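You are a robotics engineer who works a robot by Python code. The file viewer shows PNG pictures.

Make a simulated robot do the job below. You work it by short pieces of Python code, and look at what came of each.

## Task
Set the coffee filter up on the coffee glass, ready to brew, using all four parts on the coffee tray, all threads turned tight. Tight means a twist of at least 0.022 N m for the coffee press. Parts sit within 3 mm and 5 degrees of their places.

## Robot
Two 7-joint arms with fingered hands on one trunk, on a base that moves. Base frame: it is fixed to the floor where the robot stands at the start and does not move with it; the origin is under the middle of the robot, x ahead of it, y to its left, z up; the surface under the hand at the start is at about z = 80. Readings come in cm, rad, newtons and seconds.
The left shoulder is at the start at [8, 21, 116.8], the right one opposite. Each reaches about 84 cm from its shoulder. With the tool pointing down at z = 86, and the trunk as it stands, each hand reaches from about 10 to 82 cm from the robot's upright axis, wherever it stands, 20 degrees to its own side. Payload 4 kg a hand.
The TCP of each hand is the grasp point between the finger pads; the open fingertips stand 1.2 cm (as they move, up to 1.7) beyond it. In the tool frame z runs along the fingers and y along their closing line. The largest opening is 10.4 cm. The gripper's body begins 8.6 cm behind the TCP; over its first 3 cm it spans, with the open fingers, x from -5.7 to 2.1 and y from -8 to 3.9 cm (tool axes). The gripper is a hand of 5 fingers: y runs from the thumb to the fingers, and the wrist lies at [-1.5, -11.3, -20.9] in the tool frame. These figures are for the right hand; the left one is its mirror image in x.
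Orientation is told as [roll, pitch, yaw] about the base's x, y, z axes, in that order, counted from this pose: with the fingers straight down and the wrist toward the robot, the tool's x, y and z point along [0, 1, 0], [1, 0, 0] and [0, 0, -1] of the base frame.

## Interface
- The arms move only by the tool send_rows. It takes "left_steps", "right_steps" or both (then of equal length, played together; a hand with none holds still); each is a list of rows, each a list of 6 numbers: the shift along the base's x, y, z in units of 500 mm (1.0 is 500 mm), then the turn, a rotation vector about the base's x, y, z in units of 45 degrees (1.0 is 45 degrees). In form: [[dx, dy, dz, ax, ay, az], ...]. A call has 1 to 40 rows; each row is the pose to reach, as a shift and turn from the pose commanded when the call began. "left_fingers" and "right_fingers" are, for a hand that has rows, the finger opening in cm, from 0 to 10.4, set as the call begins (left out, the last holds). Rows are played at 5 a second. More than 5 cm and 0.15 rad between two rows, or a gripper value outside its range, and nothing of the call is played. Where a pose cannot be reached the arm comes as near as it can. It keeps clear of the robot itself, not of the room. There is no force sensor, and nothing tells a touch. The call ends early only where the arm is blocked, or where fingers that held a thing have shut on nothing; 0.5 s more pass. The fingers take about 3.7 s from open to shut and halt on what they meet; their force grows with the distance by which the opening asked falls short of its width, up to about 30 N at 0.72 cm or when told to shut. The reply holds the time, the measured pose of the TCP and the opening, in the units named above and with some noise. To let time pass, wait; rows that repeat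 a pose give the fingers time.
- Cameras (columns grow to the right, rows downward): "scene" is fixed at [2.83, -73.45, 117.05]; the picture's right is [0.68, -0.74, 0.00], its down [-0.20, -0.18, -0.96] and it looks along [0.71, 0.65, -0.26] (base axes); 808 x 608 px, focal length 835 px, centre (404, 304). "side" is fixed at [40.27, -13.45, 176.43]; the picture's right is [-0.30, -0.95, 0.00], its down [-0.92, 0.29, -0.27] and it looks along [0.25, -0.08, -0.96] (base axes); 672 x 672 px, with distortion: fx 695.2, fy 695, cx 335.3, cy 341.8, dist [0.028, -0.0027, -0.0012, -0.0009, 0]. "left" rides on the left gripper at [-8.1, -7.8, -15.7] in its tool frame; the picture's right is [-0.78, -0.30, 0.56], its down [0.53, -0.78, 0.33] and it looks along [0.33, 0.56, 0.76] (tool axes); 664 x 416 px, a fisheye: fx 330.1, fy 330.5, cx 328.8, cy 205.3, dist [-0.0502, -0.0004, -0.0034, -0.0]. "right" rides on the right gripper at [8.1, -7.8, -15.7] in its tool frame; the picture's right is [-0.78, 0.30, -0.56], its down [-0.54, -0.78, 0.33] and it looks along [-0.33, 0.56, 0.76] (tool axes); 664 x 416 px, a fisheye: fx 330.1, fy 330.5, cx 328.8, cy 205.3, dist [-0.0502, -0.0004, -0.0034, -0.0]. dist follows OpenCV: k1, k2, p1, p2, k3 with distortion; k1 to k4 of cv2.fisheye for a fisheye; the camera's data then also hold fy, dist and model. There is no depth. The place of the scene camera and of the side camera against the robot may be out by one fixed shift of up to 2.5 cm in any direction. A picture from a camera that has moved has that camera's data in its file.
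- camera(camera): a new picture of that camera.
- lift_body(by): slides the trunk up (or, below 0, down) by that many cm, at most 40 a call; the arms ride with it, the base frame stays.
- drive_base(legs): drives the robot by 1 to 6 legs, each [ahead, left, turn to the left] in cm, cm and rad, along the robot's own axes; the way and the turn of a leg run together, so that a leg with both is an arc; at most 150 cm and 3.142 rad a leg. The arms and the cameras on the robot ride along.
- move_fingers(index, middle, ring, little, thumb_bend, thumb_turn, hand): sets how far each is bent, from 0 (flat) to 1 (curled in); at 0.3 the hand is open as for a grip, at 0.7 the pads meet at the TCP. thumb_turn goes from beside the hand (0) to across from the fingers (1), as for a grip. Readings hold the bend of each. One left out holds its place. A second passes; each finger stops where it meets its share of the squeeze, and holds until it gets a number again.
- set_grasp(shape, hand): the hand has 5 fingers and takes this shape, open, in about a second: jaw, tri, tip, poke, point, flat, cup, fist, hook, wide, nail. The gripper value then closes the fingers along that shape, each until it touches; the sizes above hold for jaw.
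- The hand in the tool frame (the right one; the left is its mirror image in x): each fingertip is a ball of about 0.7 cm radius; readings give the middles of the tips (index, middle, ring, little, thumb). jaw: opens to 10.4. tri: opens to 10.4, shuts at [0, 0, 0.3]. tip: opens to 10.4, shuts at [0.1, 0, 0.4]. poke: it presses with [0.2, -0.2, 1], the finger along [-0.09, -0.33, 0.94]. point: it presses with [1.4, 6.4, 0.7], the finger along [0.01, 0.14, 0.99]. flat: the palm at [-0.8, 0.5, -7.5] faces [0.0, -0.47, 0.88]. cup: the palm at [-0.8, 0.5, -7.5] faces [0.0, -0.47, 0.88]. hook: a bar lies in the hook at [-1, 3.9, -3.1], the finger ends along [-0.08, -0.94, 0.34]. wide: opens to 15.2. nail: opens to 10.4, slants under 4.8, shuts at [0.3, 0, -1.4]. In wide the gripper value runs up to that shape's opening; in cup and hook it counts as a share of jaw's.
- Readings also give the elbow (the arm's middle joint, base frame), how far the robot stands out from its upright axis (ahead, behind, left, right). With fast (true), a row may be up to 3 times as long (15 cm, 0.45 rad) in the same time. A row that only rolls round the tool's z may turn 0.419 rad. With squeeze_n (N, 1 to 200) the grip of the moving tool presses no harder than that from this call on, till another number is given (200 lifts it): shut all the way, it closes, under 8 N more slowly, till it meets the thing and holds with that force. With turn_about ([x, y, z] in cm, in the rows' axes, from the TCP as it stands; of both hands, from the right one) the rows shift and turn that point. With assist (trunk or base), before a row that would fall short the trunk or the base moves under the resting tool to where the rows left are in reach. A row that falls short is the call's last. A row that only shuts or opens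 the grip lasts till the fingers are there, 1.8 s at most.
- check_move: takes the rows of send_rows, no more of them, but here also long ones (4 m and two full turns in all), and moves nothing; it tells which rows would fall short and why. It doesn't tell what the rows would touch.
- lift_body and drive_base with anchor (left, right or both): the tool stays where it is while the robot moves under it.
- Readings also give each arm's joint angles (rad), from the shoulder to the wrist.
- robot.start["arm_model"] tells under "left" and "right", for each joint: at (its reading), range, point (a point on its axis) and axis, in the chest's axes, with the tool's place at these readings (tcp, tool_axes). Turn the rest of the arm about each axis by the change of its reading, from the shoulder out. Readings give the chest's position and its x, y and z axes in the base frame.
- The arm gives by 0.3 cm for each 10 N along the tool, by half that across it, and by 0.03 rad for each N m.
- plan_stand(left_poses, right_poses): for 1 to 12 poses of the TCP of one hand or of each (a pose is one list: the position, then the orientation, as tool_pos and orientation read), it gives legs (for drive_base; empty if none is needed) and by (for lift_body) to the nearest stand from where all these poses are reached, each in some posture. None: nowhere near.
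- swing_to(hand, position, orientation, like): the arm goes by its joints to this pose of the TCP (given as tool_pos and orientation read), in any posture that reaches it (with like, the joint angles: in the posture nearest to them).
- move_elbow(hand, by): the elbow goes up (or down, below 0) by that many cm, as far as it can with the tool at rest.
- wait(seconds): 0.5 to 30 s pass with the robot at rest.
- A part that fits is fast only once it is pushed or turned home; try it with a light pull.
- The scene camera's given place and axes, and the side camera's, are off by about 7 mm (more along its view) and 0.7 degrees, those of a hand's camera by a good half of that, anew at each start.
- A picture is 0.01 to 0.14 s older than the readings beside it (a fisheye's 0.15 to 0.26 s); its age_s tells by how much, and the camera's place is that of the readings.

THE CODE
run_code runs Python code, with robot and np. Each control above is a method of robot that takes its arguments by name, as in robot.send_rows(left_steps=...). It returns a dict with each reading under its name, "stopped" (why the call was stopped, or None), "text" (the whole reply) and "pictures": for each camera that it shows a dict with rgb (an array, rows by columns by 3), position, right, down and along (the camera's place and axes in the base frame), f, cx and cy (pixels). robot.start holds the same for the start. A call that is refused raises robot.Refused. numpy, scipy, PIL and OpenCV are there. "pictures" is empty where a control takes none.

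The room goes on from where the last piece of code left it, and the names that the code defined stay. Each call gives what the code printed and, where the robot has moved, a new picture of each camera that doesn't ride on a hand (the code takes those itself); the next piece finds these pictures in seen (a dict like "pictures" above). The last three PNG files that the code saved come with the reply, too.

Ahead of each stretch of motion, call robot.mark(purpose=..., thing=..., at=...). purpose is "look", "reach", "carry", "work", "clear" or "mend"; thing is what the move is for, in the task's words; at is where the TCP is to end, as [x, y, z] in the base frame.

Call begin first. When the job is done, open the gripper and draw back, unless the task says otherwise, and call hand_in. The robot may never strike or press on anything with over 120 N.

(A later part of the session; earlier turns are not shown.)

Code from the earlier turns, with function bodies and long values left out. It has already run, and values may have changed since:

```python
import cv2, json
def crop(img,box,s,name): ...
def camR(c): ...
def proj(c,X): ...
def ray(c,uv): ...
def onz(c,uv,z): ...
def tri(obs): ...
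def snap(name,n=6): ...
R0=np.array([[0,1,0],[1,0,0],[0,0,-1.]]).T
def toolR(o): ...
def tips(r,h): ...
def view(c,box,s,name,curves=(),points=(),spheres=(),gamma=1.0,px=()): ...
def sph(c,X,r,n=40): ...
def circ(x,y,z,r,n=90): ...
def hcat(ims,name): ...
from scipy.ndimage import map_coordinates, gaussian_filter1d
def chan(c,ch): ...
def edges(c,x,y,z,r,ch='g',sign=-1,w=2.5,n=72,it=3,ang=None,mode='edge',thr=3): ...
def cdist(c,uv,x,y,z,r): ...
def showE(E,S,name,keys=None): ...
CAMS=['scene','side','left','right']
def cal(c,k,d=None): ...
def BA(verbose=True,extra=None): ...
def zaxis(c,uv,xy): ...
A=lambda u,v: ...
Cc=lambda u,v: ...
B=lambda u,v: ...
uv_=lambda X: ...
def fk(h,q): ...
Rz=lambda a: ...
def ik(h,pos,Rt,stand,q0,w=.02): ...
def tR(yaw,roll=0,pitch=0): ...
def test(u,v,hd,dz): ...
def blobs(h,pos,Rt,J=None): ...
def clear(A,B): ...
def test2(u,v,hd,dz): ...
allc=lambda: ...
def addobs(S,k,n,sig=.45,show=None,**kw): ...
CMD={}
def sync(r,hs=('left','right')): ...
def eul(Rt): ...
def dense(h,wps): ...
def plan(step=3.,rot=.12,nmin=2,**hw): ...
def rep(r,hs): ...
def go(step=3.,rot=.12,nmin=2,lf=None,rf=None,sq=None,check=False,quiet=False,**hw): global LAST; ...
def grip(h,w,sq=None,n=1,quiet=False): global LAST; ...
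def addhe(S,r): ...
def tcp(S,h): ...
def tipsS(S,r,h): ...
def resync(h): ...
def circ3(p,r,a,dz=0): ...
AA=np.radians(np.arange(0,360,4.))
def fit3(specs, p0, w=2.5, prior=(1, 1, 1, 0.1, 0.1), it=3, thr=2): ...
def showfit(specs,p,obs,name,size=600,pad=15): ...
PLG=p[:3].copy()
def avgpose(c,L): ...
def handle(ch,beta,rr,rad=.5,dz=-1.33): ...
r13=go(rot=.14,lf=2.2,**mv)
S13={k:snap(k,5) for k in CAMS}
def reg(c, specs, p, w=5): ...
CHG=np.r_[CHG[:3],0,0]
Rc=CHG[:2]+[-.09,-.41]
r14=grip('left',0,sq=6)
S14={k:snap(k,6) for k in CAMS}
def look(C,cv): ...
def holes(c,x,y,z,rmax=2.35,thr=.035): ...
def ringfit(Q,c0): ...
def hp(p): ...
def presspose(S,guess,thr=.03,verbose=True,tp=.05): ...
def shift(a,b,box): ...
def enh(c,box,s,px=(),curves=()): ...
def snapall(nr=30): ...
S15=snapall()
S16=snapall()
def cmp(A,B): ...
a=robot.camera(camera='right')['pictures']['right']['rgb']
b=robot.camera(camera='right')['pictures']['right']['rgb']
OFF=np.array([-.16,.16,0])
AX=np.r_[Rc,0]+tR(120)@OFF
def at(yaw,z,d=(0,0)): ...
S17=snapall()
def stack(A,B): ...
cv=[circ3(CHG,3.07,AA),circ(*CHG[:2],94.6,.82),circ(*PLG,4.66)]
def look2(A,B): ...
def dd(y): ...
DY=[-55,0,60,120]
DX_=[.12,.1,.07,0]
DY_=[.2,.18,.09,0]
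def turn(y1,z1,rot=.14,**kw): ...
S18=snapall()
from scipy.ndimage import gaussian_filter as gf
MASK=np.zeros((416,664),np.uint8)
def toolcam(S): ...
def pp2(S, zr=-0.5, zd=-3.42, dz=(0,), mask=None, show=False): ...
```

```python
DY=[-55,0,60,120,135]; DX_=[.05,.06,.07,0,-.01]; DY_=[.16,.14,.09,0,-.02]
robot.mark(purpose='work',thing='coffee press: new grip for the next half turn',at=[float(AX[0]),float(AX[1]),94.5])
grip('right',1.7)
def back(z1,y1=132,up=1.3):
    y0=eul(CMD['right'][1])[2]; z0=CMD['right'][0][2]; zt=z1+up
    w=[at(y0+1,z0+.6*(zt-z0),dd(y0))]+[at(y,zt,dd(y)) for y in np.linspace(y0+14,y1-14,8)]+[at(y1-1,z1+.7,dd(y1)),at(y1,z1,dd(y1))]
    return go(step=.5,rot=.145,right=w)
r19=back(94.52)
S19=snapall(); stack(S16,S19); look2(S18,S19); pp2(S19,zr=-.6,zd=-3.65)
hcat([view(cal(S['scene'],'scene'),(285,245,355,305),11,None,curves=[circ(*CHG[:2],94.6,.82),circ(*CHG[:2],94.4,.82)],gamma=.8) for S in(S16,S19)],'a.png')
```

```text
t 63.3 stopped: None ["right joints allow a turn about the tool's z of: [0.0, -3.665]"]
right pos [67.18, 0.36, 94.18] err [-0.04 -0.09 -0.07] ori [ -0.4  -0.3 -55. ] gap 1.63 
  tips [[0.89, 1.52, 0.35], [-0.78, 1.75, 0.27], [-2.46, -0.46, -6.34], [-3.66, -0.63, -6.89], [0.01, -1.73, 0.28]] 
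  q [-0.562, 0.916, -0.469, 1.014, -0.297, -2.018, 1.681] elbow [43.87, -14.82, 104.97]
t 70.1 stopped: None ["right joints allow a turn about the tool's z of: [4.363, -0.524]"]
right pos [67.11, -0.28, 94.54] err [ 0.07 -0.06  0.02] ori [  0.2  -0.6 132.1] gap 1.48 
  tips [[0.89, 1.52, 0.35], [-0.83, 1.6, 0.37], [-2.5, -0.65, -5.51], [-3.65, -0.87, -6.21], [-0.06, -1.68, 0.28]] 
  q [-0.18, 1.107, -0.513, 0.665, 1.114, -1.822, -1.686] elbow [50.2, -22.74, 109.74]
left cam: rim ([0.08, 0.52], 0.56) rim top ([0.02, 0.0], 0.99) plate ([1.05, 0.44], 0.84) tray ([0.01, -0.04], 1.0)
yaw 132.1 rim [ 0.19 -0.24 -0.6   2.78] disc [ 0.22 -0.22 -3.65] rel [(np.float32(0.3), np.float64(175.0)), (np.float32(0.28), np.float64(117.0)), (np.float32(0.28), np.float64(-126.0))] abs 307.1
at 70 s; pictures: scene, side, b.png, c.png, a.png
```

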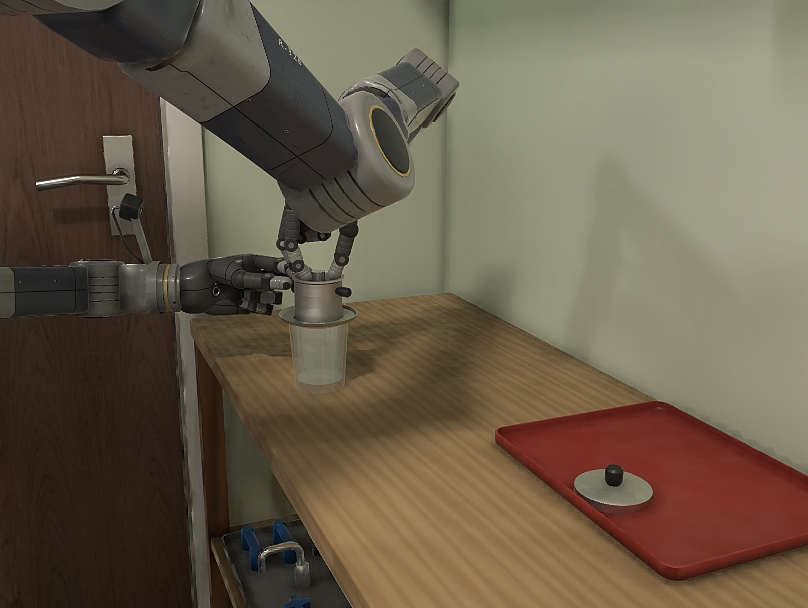

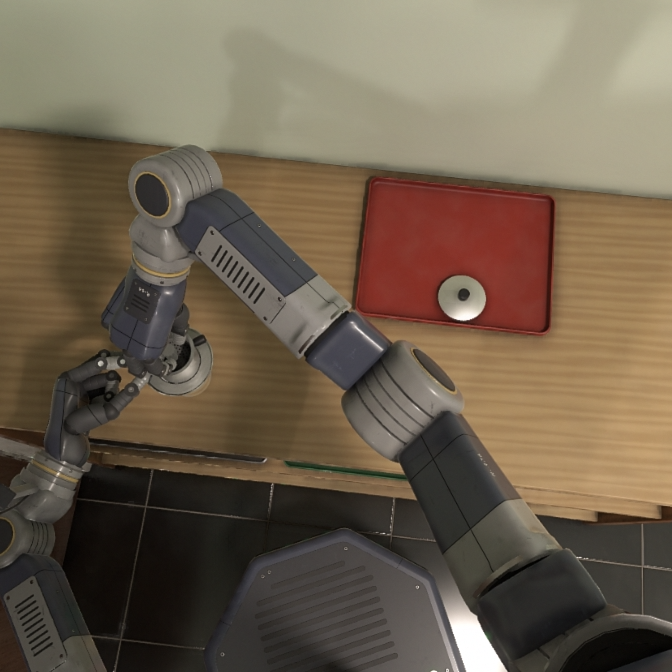

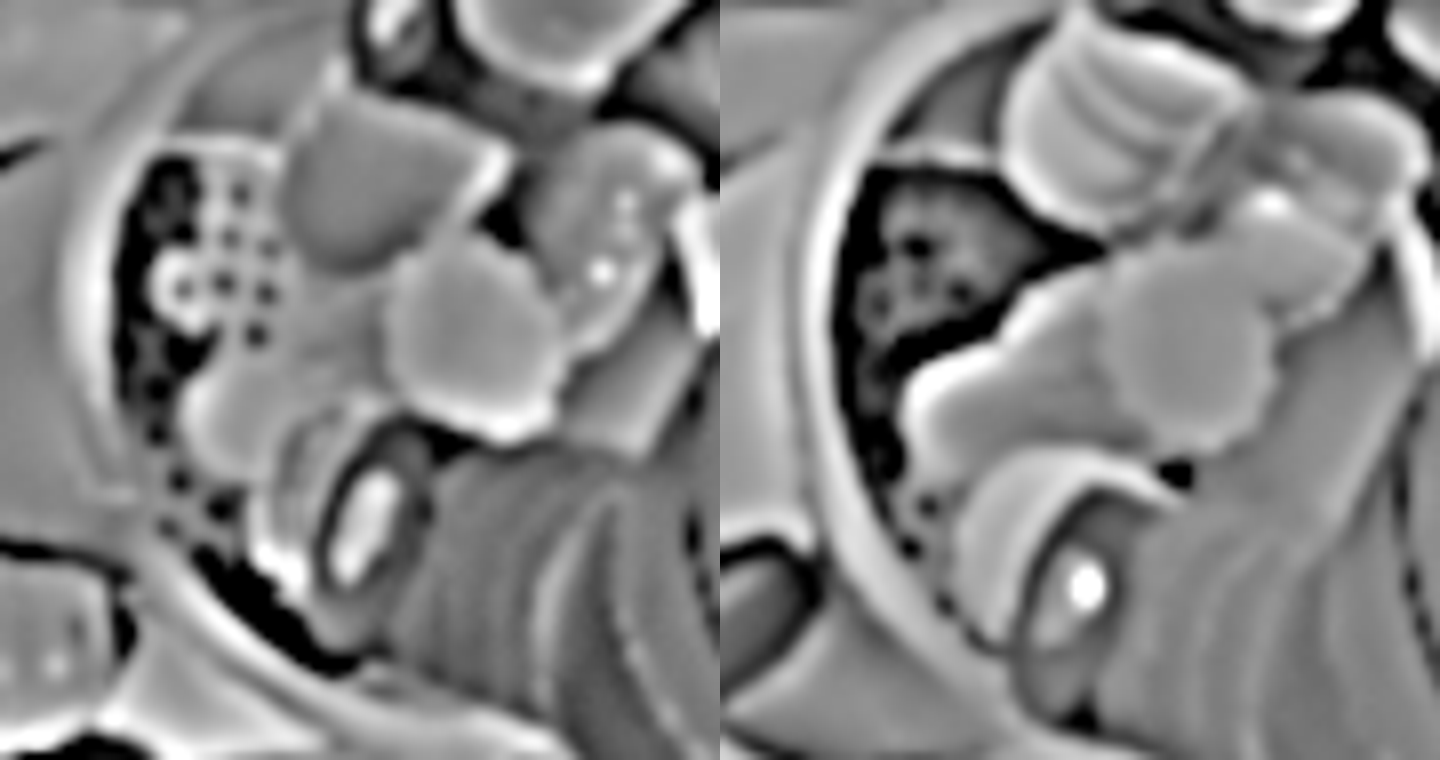

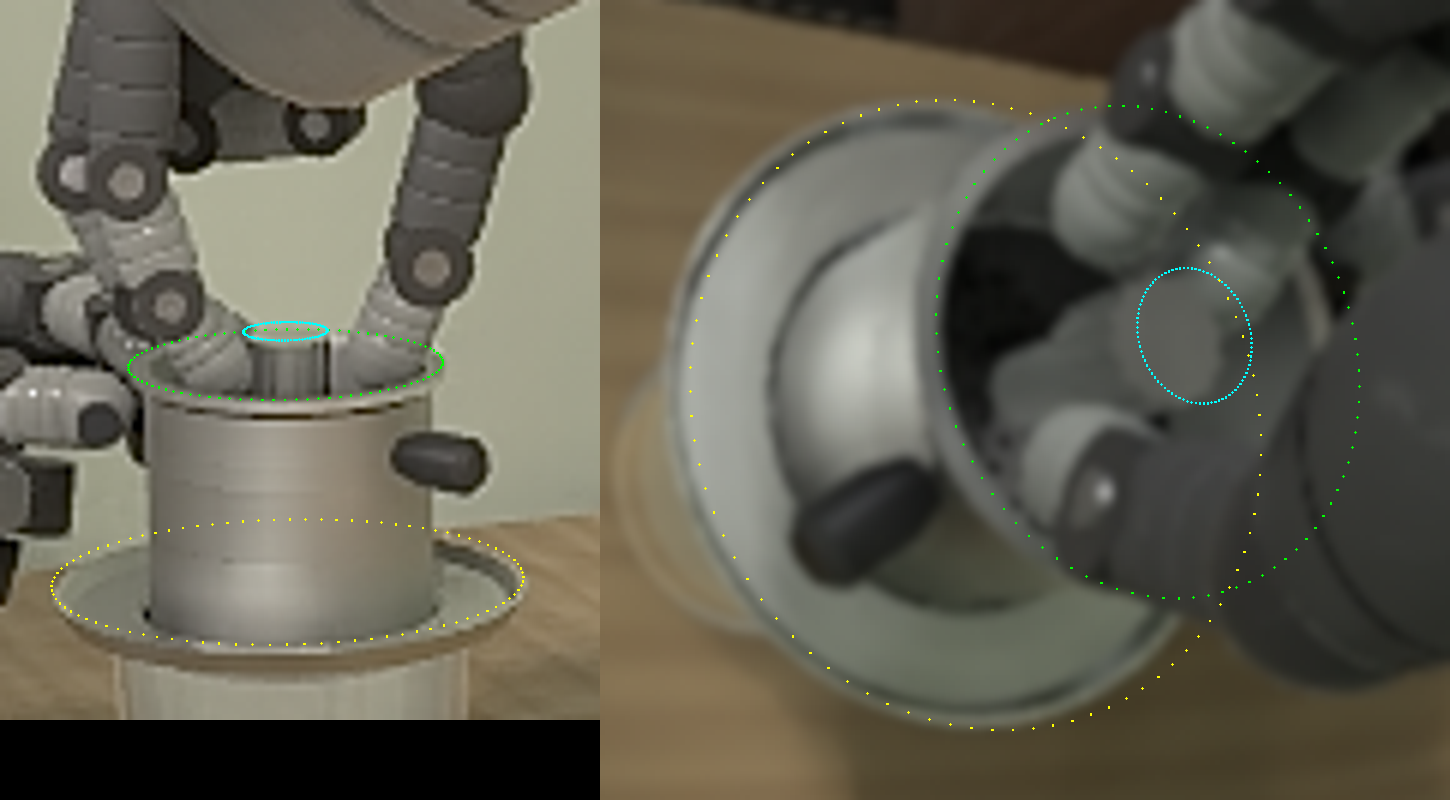

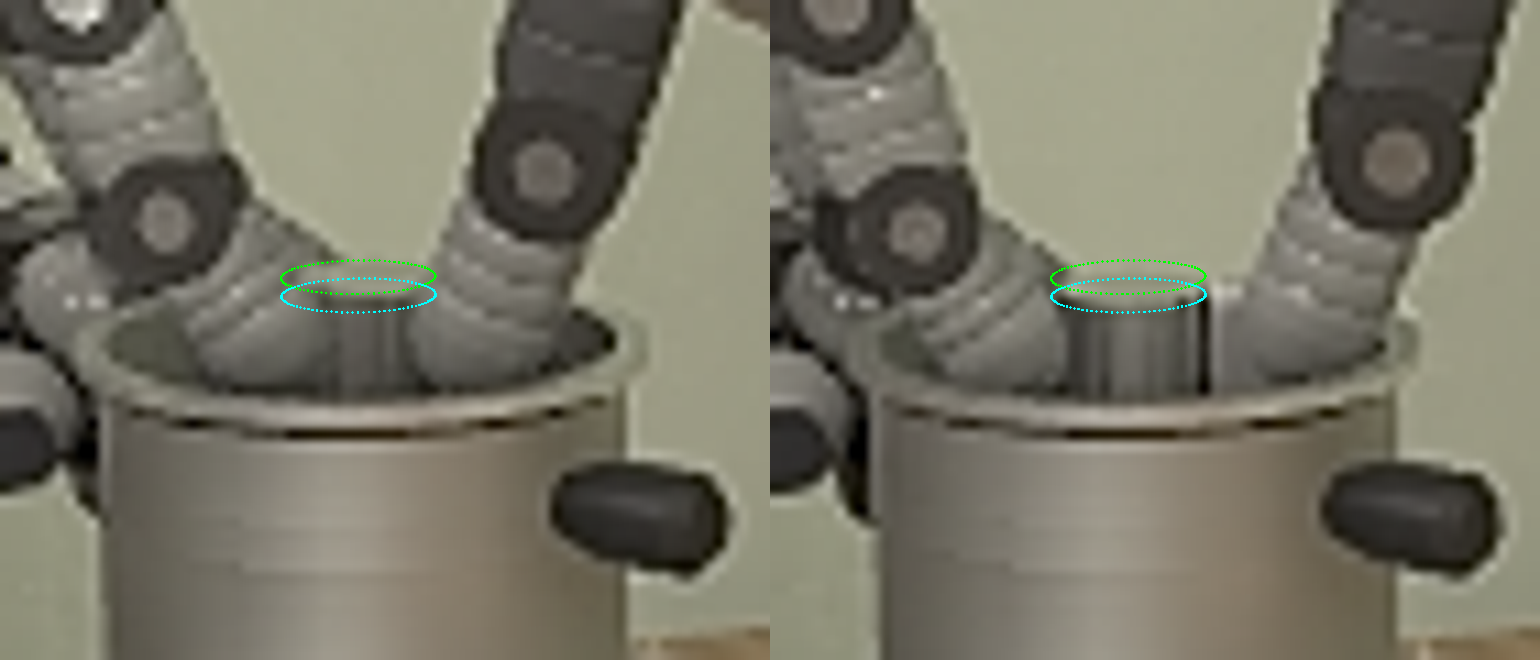

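```python
def knobz(S,cols=(316,320),verbose=True):
    im=chan(S['scene'],'g'); v=im[262:290,cols[0]:cols[1]].mean(1)
    if verbose: print(np.round(v).astype(int))
for S in(S15,S16,S18,S19): knobz(S)
c=cal(S19['scene'],'scene'); e=(c['position'][:2]-CHG[:2]); e/=np.linalg.norm(e)
for z in(94.8,94.6,94.4,94.2,94): print(z,proj(c,[*(CHG[:2]+.8*e),z])[0]-[0,262])
print('rim',proj(c,[*(CHG[:2]+2.67*e),93.95])[0]-[0,262])
hcat([view(cal(S['scene'],'scene'),(303,258,333,288),16,None,gamma=.8) for S in(S16,S18,S19)],'a.png')
```

```text
[148 148 147 147 155 112 116 127  68  75  74  76  71  69  65  61  58  56  50  70 152 149  14 146 127 128 130 131]
[148 147 147 147 147 150 140 126 131 126  60  71  68  66  64  61  59  58  47  64 147 138  15 144 125 126 128 128]
[148 147 148 147 148 148 150 141 114 124  98  70  72  73  69  68  64  63  48 118 122 112  38 142 127 128 129 131]
[148 148 149 149 149 149 150 146 126 134 116  79  86  84  81  78  76  74  65  64 148 140  14 142 123 124 125 125]
94.8 [317.05780007   7.51456009]
94.6 [317.09424169   9.18948228]
94.4 [317.13064455  10.86262352]
94.2 [317.16700873  12.53398666]
94 [317.20333428  14.20357452]
rim [317.29285324  18.31802714]
at 70 s; pictures: a.png
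```

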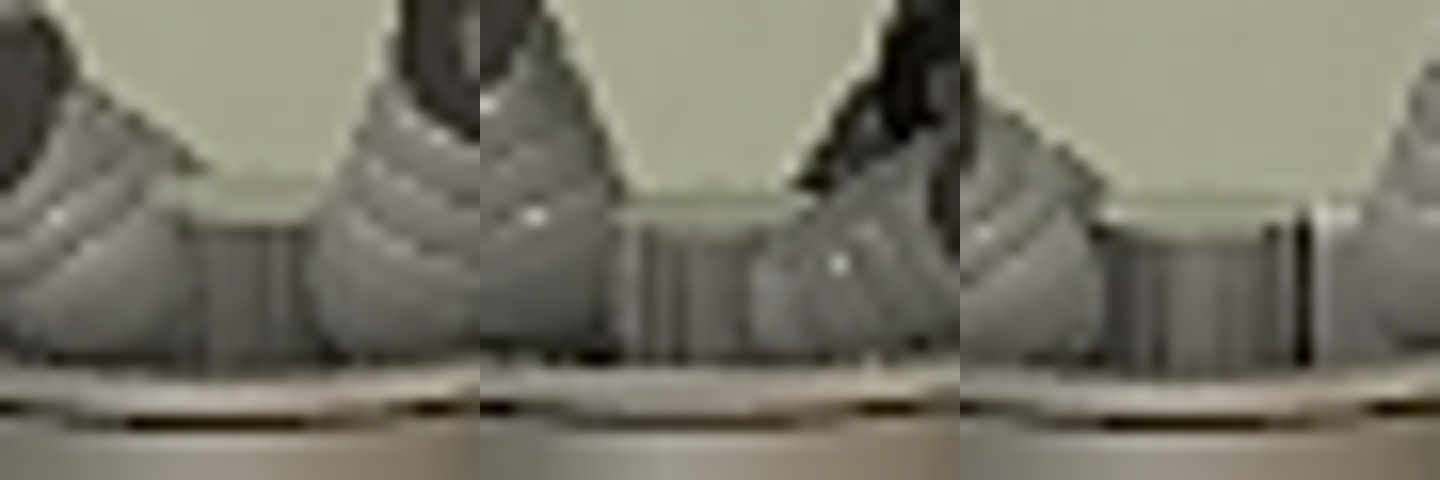

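```python
DY=[-55,0,60,135]; DX_=[.05,.06,.07,.02]; DY_=[.16,.14,.09,.07]
def knobz(S):
    im=chan(S['scene'],'g'); v=im[262:290,316:320].mean(1); c=cal(S['scene'],'scene')
    j=6+np.argmin(v[8:18]-v[6:16]); hi=v[j]; lo=v[j+3]; row=j+.5+np.sum((v[j+1:j+3]-lo)/(hi-lo))
    print('knob rows',np.round(v[5:24]).astype(int),'edge %.2f'%row,'z %.2f'%(94.6-(row-9.19)/8.36))
robot.mark(purpose='work',thing='coffee press: screw it down clockwise',at=[float(AX[0]),float(AX[1]),94.4])
go(nmin=1,right=[at(132,94.5,dd(132))],quiet=True,rf=0,sq=5)
grip('right',0,sq=5)
S20=snapall(); pp2(S20,zr=-.6,zd=-3.62); knobz(S19); knobz(S20)
r21=turn(-50,94.40,rot=.145)
S21=snapall(); stack(S19,S21); look2(S20,S21); pp2(S21,zr=-.5,zd=-3.62); knobz(S21)
```

```text
t 71.6 stopped: None ["right joints allow a turn about the tool's z of: [4.363, -0.524]"]
right pos [67.02, -0.14, 94.51] err [-0.05 -0.01  0.01] ori [  0.2  -0.6 132.1] gap 0.54 
  tips [[0.96, 0.86, 0.47], [-0.83, 1.56, 0.42], [-2.5, -0.66, -6.1], [-3.56, -0.65, -6.7], [0.04, -1.03, 0.34]] 
  q [-0.182, 1.107, -0.513, 0.667, 1.114, -1.822, -1.684] elbow [50.2, -22.74, 109.74]
yaw 132.1 rim [ 0.14 -0.16 -0.6   2.63] disc [ 0.21 -0.27 -3.62] rel [(np.float32(0.29), np.float64(-127.0)), (np.float32(0.28), np.float64(174.0)), (np.float32(0.27), np.float64(116.0))] abs 5.1
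knob rows [149 150 146 126 134 116  79  86  84  81  78  76  74  65  64 148 140  14 142] edge 9.98 z 94.50
knob rows [148 152 132 121 129  80  69  70  68  62  59  56  50  28 101 150  76  55 134] edge 9.65 z 94.54
t 77.7 stopped: None ["right joints allow a turn about the tool's z of: [1.047, -3.665]"]
right pos [67.1, 0.53, 94.37] err [-0.03  0.12 -0.03] ori [ -0.2  -0.3 -50.1] gap 0.64 
  tips [[0.89, 0.69, 0.47], [-0.87, 1.39, 0.47], [-2.48, -0.56, -6.46], [-3.64, -0.63, -6.88], [-0.1, -1.07, 0.25]] 
  q [-0.604, 0.866, -0.365, 1.08, -0.407, -1.979, 1.557] elbow [42.59, -14.37, 103.96]
left cam: rim ([-15.66, 5.6], 0.53) rim top ([1.94, 1.48], 0.98) plate ([-0.25, 0.78], 0.86) tray ([-0.24, 0.11], 1.0)
yaw -50.1 rim [ 0.23 -0.28 -0.5   2.74] disc [ 0.21 -0.27 -3.62] rel [(np.float32(0.39), np.float64(173.0)), (np.float32(0.37), np.float64(-127.0)), (np.float32(0.35), np.float64(115.0))] abs 122.9
knob rows [147 112  99 106 110 113  89  88  92  88  86  83  80  74  74 143 162  52 104] edge 10.17 z 94.48
at 78 s; pictures: scene, side, a.png, b.png, c.png
```

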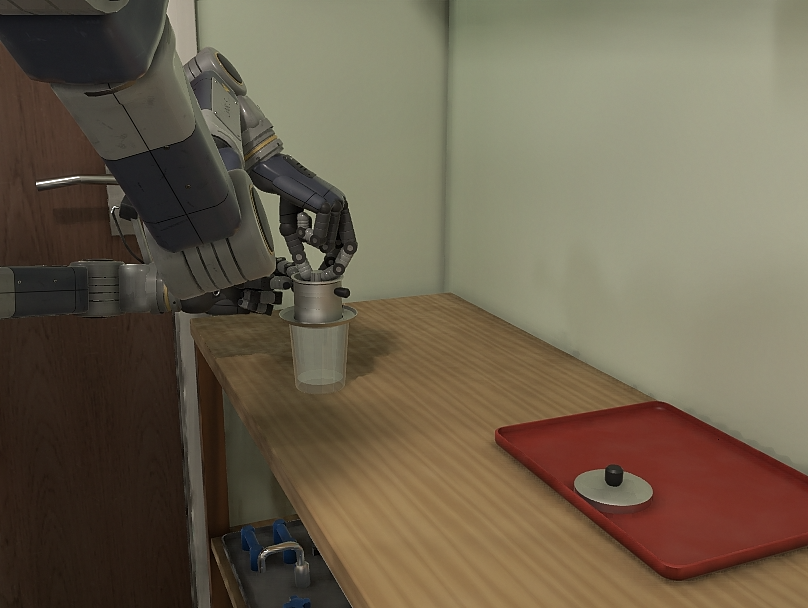

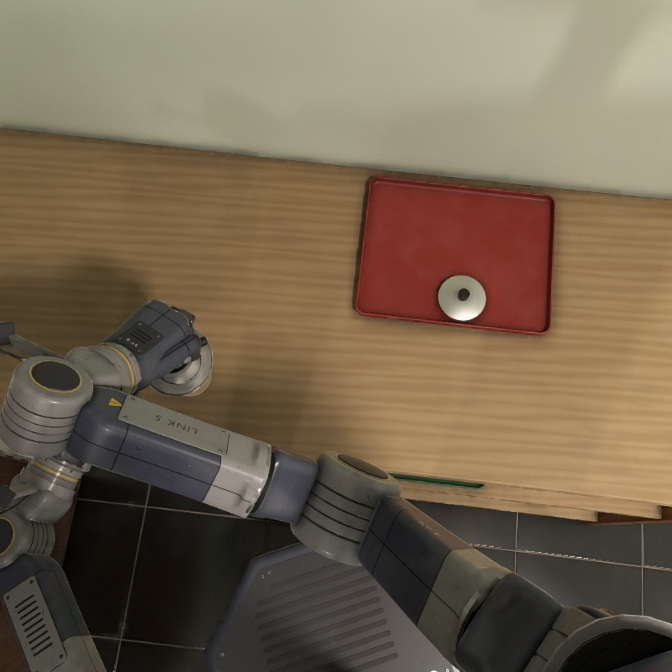

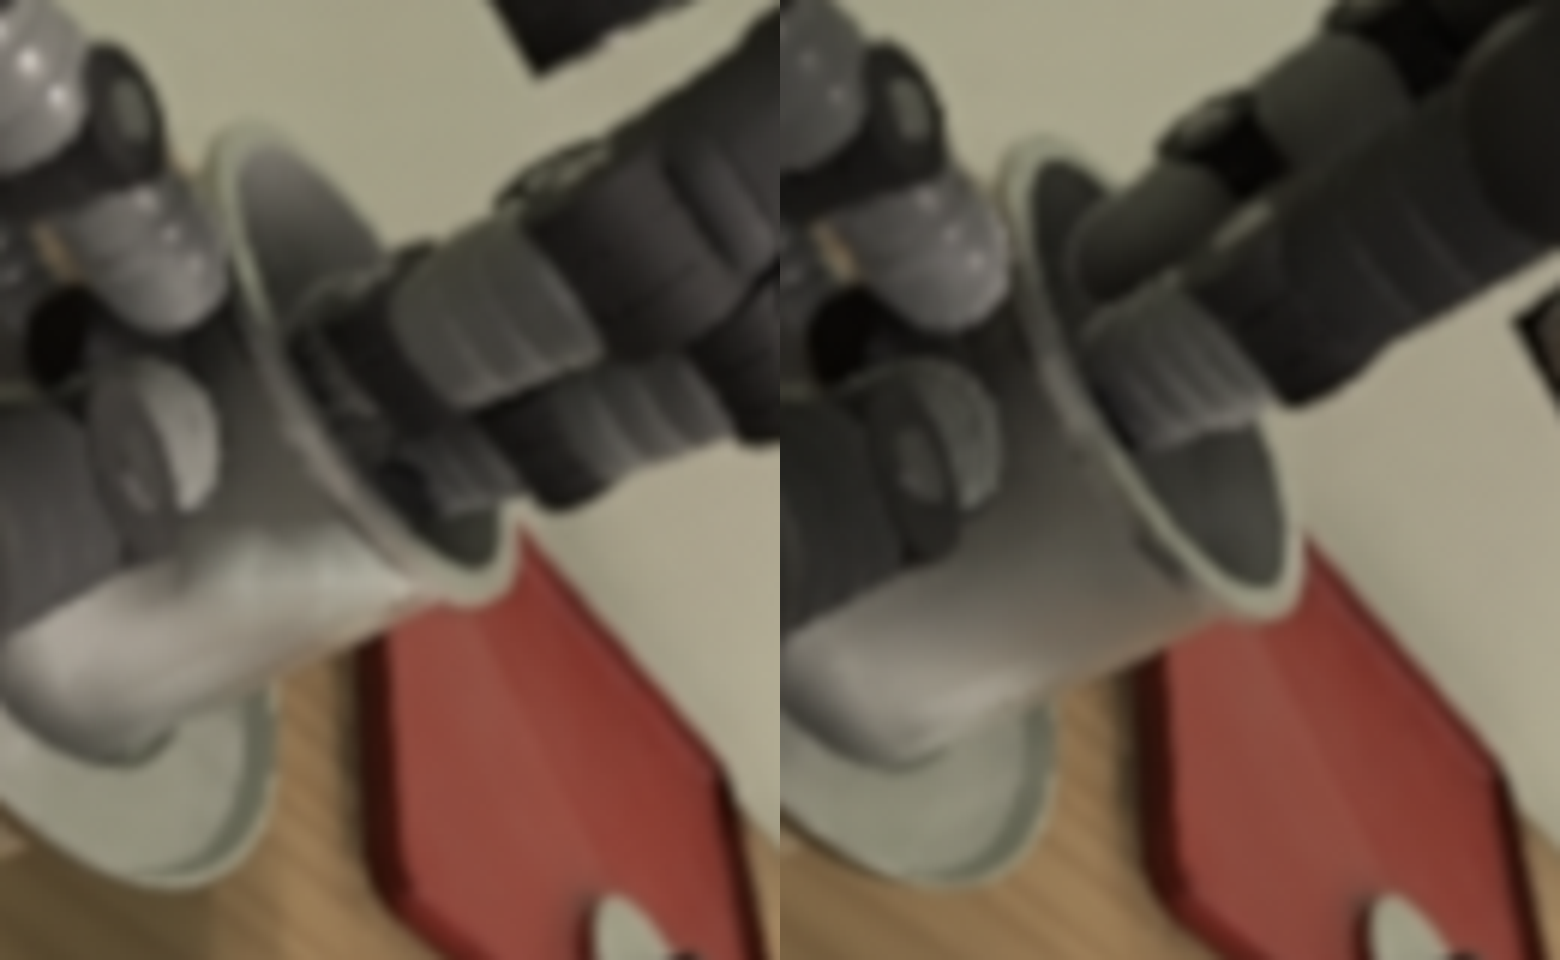

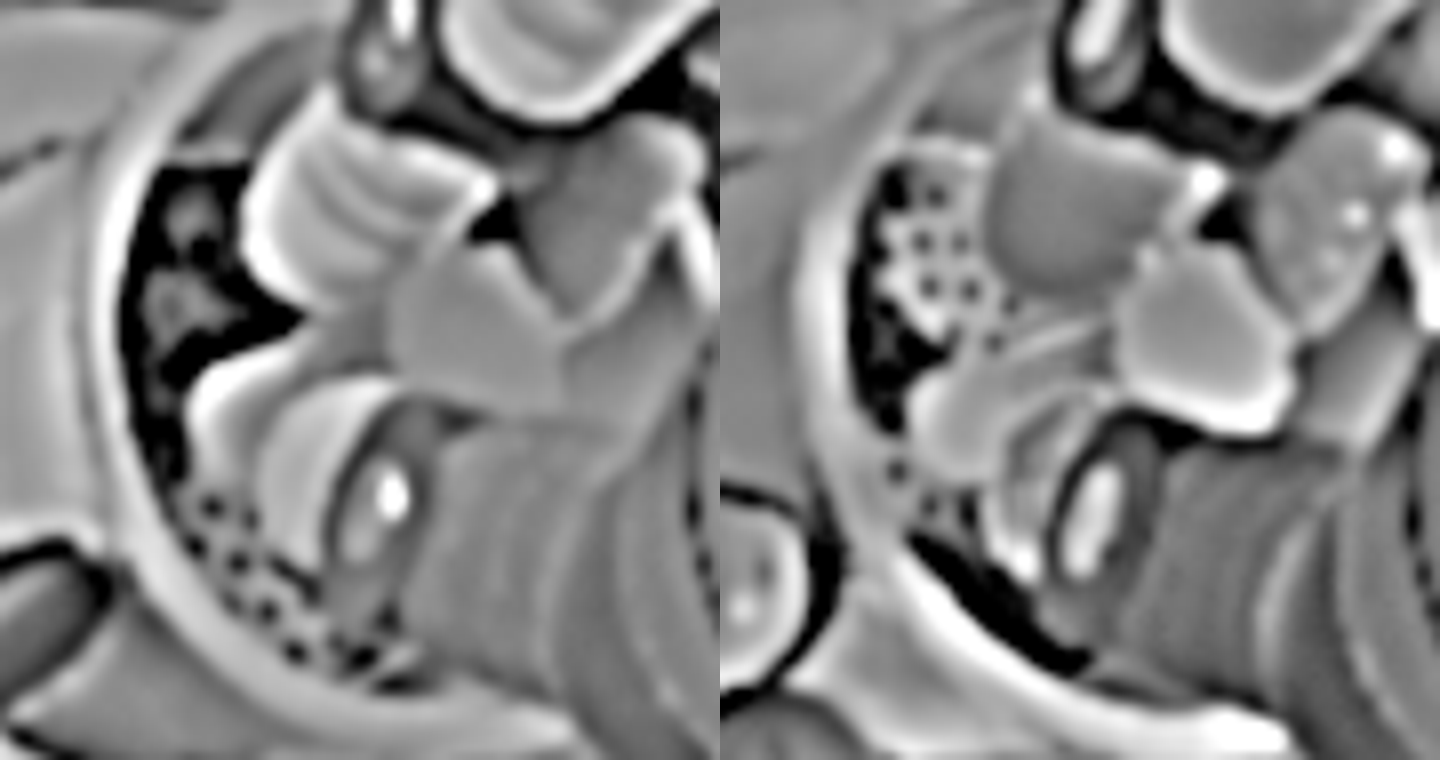

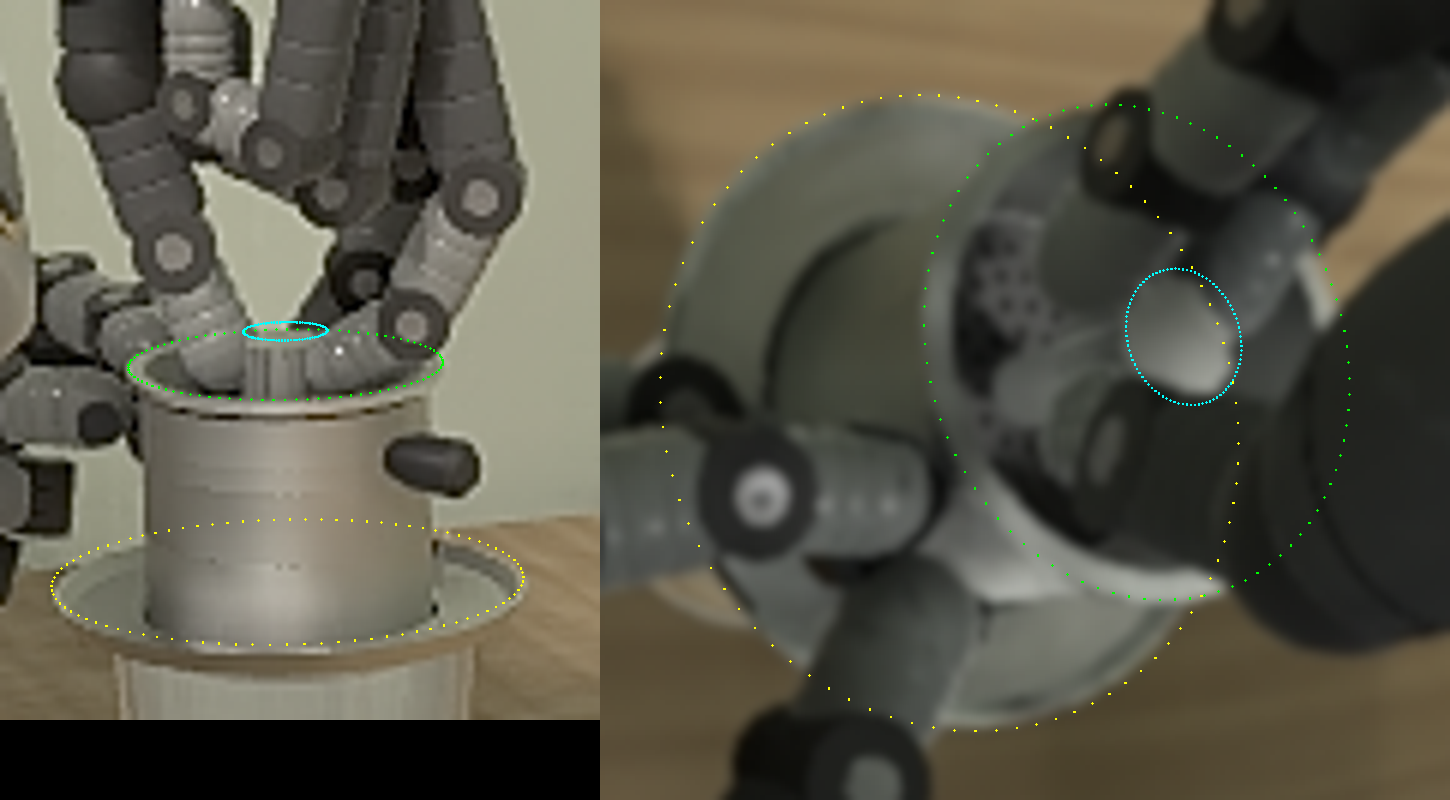

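```python
OFF=np.array([-.03,.16,0]); DY=[-55,0,60,135]; DX_=[.1,.08,.05,-.03]; DY_=[.16,.17,.15,.02]
robot.mark(purpose='work',thing='coffee press: new grip for the next half turn',at=[float(AX[0]),float(AX[1]),94.35])
grip('right',1.7,quiet=True)
def back(z1,y1=132,up=1.3):
    y0=eul(CMD['right'][1])[2]; z0=CMD['right'][0][2]; zt=z1+up
    w=[at(y0+1,z0+.6*(zt-z0),dd(y0))]+[at(y,zt,dd(y)) for y in np.linspace(y0+14,y1-14,8)]+[at(y1-1,z1+.7,dd(y1)),at(y1,z1,dd(y1))]
    return go(step=.5,rot=.148,right=w,quiet=True)
back(94.35)
S22=snapall(); stack(S19,S22); pp2(S22,zr=-.45,zd=-3.52); knobz(S22)
robot.mark(purpose='work',thing='coffee press: screw it down clockwise',at=[float(AX[0]),float(AX[1]),94.25])
grip('right',0,sq=5)
S23=snapall(); pp2(S23,zr=-.45,zd=-3.52); knobz(S23)
r24=turn(-50,94.25,rot=.148)
S24=snapall(); stack(S22,S24); look2(S23,S24); pp2(S24,zr=-.35,zd=-3.52); knobz(S24)
hcat([view(cal(S['scene'],'scene'),(303,258,333,288),16,None,gamma=.8) for S in(S19,S22,S24)],'a.png')
```

```text
left cam: rim ([-0.04, 1.42], 0.88) rim top ([0.64, 1.05], 1.0) plate ([0.06, 0.22], 0.96) tray ([0.05, 0.05], 1.0)
yaw 132.1 rim [ 0.16 -0.01 -0.45  2.74] disc [ 0.2  -0.02 -3.52] rel [(np.float32(0.28), np.float64(-7.0)), (np.float32(0.27), np.float64(-66.0)), (np.float32(0.26), np.float64(52.0))] abs 125.1
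knob rows [148 148 152 128 129 138  87  85  85  84  83  80  77  62 104 151 166  14 120] edge 10.54 z 94.44
t 86.7 stopped: None ["right joints allow a turn about the tool's z of: [4.189, -0.524]"]
right pos [67.04, -0.12, 94.49] err [-0.08 -0.03  0.14] ori [ -0.1  -0.6 132. ] gap 0.54 
  tips [[0.88, 1.13, 0.38], [-0.86, 1.27, 0.36], [-2.52, -0.65, -5.95], [-3.66, -0.78, -6.49], [0.0, -1.18, 0.37]] 
  q [-0.178, 1.105, -0.522, 0.668, 1.122, -1.812, -1.686] elbow [50.24, -22.47, 109.95]
yaw 132.1 rim [ 0.16  0.04 -0.45  2.73] disc [ 0.18  0.01 -3.52] rel [(np.float32(0.35), np.float64(-7.0)), (np.float32(0.33), np.float64(52.0)), (np.float32(0.31), np.float64(-66.0))] abs 125.1
knob rows [147 146 153 118 124 135  79  78  77  77  76  73  70  59  90 147 163  14 119] edge 10.54 z 94.44
t 92.3 stopped: None ["right joints allow a turn about the tool's z of: [1.047, -3.665]"]
right pos [67.07, 0.3, 94.24] err [-0.01 -0.03 -0.01] ori [ -0.1  -0.2 -49.8] gap 0.66 
  tips [[0.88, 1.13, 0.38], [-0.8, 1.11, 0.49], [-2.47, -0.62, -6.18], [-3.62, -0.66, -6.75], [-0.18, -1.18, 0.28]] 
  q [-0.593, 0.859, -0.377, 1.089, -0.394, -1.976, 1.56] elbow [42.41, -15.0, 103.75]
left cam: rim ([-10.92, 0.44], 0.64) rim top ([0.23, -1.27], 0.97) plate ([0.37, 0.63], 0.78) tray ([-0.04, 0.13], 1.0)
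yaw -49.9 rim [ 0.16  0.02 -0.35  2.72] disc [ 0.18  0.01 -3.52] rel [(np.float32(0.47), np.float64(-3.0)), (np.float32(0.45), np.float64(56.0)), (np.float32(0.45), np.float64(-61.0))] abs 307.1
knob rows [148 148 156 115 121 129  90  76  76  74  72  71  70  61  84 134 124  12 138] edge 10.77 z 94.41
at 92 s; pictures: scene, side, b.png, c.png, a.png
```

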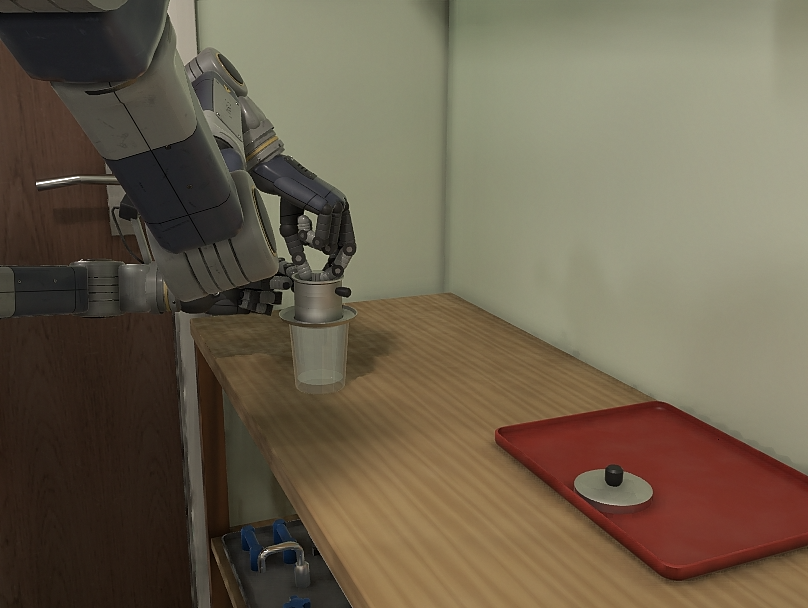

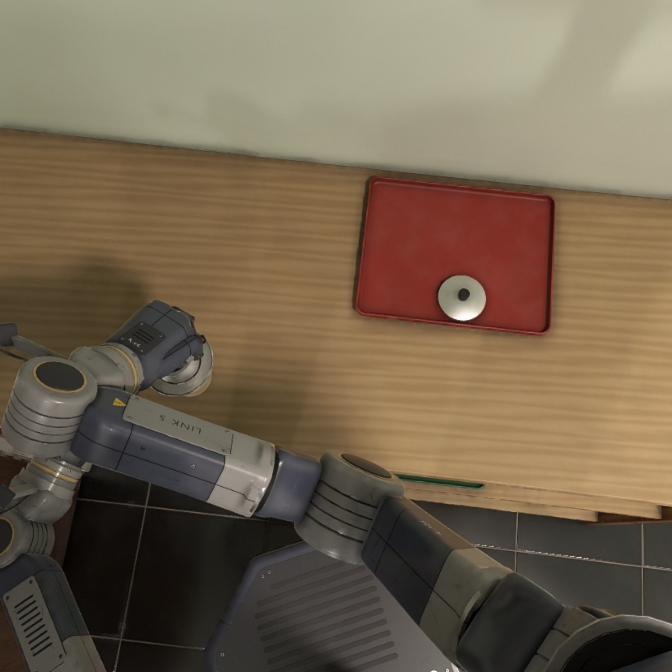

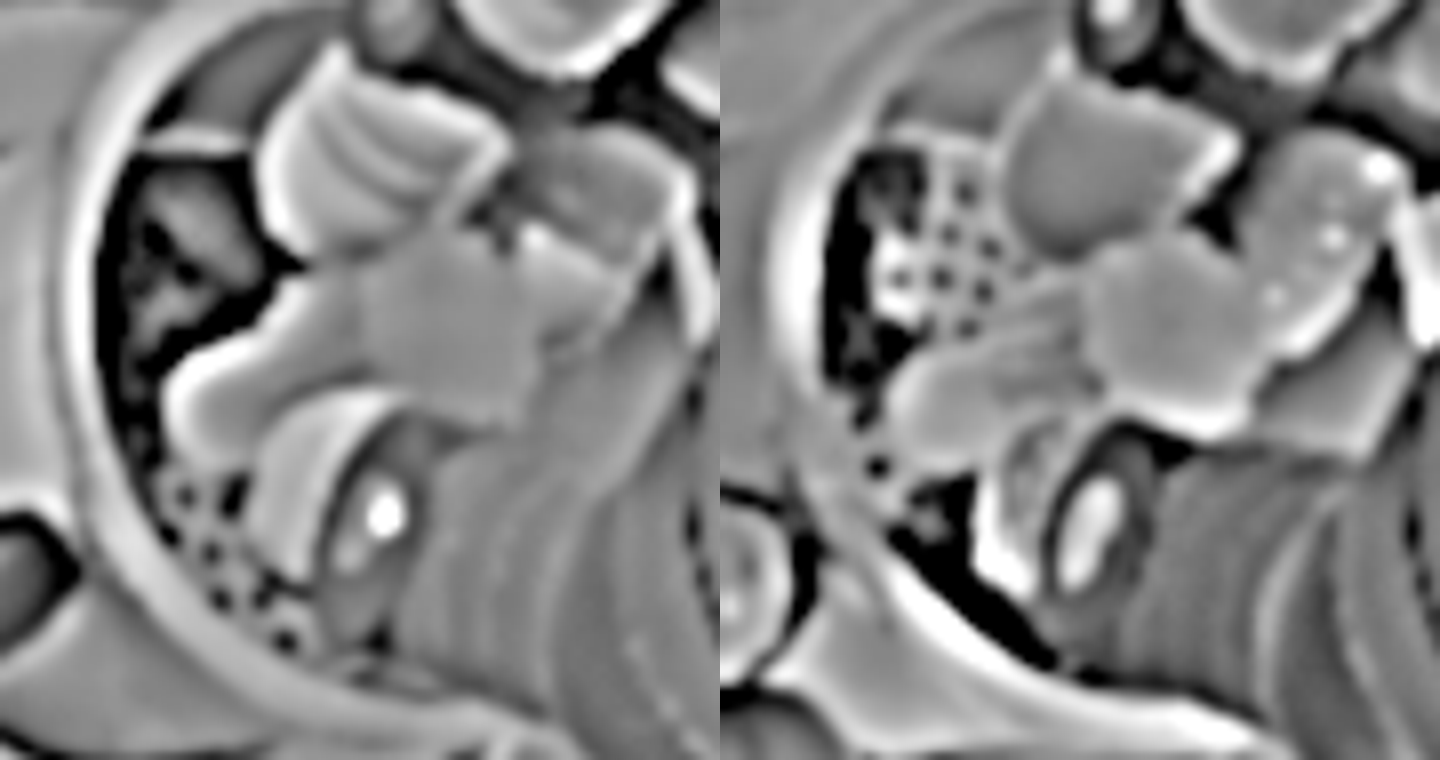

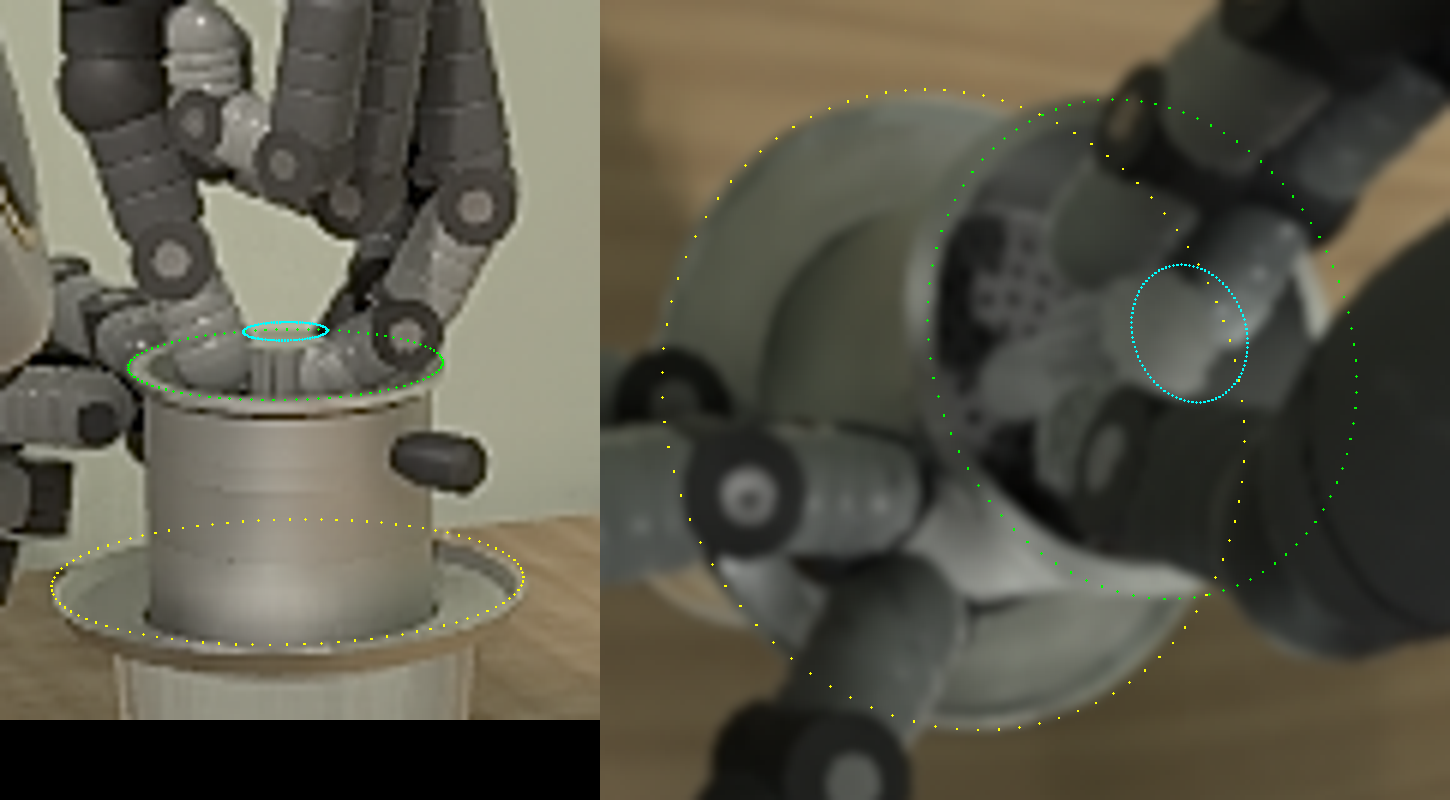

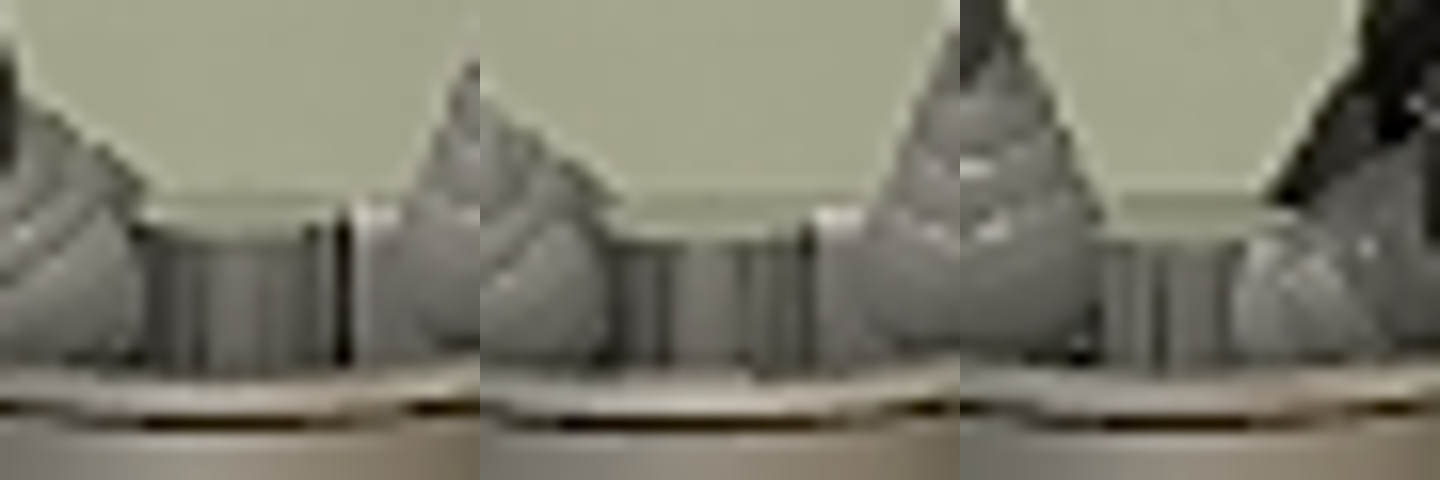

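```python
HIST=[]
def cycle(z0,z1,op=1.7,sq=5):
    robot.mark(purpose='work',thing='coffee press: new grip for the next half turn',at=[float(AX[0]),float(AX[1]),z0])
    grip('right',op,quiet=True); back(z0)
    A=snapall(); pp2(A,zr=93.9-z0,zd=-3.55); knobz(A)
    robot.mark(purpose='work',thing='coffee press: screw it down clockwise',at=[float(AX[0]),float(AX[1]),z1])
    r=grip('right',0,sq=sq,quiet=True); print('tips',r['right_fingertips'])
    B=snapall(); pp2(B,zr=93.9-z0,zd=-3.55)
    r=turn(-50,z1,rot=.148); print('left tips',r['left_fingertips'])
    C=snapall(); stack(A,C); look2(B,C); pp2(C,zr=93.9-z1,zd=-3.55); knobz(C)
    HIST.append((A,B,C))
    hcat([view(cal(S['scene'],'scene'),(303,258,333,288),16,None,gamma=.8) for S in(S22,A,C)],'a.png')
cycle(94.3,94.22)
```

```text
yaw 132.0 rim [ 0.09 -0.11 -0.4   2.77] disc [ 0.14 -0.13 -3.55] rel [(np.float32(0.31), np.float64(176.0)), (np.float32(0.3), np.float64(-125.0)), (np.float32(0.26), np.float64(117.0))] abs 308.0
knob rows [149 148 154 126 130 138  97  83  86  83  80  79  76  69  81 138 158  12 142] edge 10.66 z 94.42
tips [[0.87, 0.91, 0.32], [-0.86, 1.14, 0.55], [-2.51, -0.67, -6.01], [-3.62, -0.83, -6.55], [0.01, -1.24, 0.29]]
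yaw 132.0 rim [ 0.08 -0.06 -0.4   2.71] disc [ 0.12 -0.09 -3.55] rel [(np.float32(0.3), np.float64(120.0)), (np.float32(0.3), np.float64(178.0)), (np.float32(0.28), np.float64(-124.0))] abs 252.0
t 106.8 stopped: None ["right joints allow a turn about the tool's z of: [1.047, -3.665]"]
right pos [67.16, 0.32, 94.22] err [ 0.08 -0.01  0.  ] ori [ -0.3  -0.3 -50. ] gap 0.43 
  tips [[0.87, 0.91, 0.32], [-0.86, 1.14, 0.55], [-2.47, -0.46, -6.18], [-3.85, -0.67, -6.75], [-0.02, -1.13, 0.33]] 
  q [-0.604, 0.855, -0.356, 1.086, -0.414, -1.972, 1.55] elbow [42.38, -14.6, 103.71]
left tips [[-0.88, 0.69, 0.47], [0.89, 1.0, 0.32], [2.49, -0.42, -6.63], [3.68, -0.51, -7.04], [0.05, -0.89, 0.33]]
left cam: rim ([-11.69, 4.94], 0.53) rim top ([0.82, 0.96], 0.98) plate ([-0.0, 0.5], 0.87) tray ([0.01, 0.01], 1.0)
yaw -49.8 rim [ 0.11 -0.11 -0.32  2.74] disc [ 0.09 -0.11 -3.55] rel [(np.float32(0.29), np.float64(179.0)), (np.float32(0.29), np.float64(121.0)), (np.float32(0.27), np.float64(-122.0))] abs 129.2
knob rows [148 147 152 148 113 119 126  77  79  71  73  71  68  57  86 149 161  22 117] edge 11.74 z 94.29
at 107 s; pictures: scene, side, b.png, c.png, a.png
```

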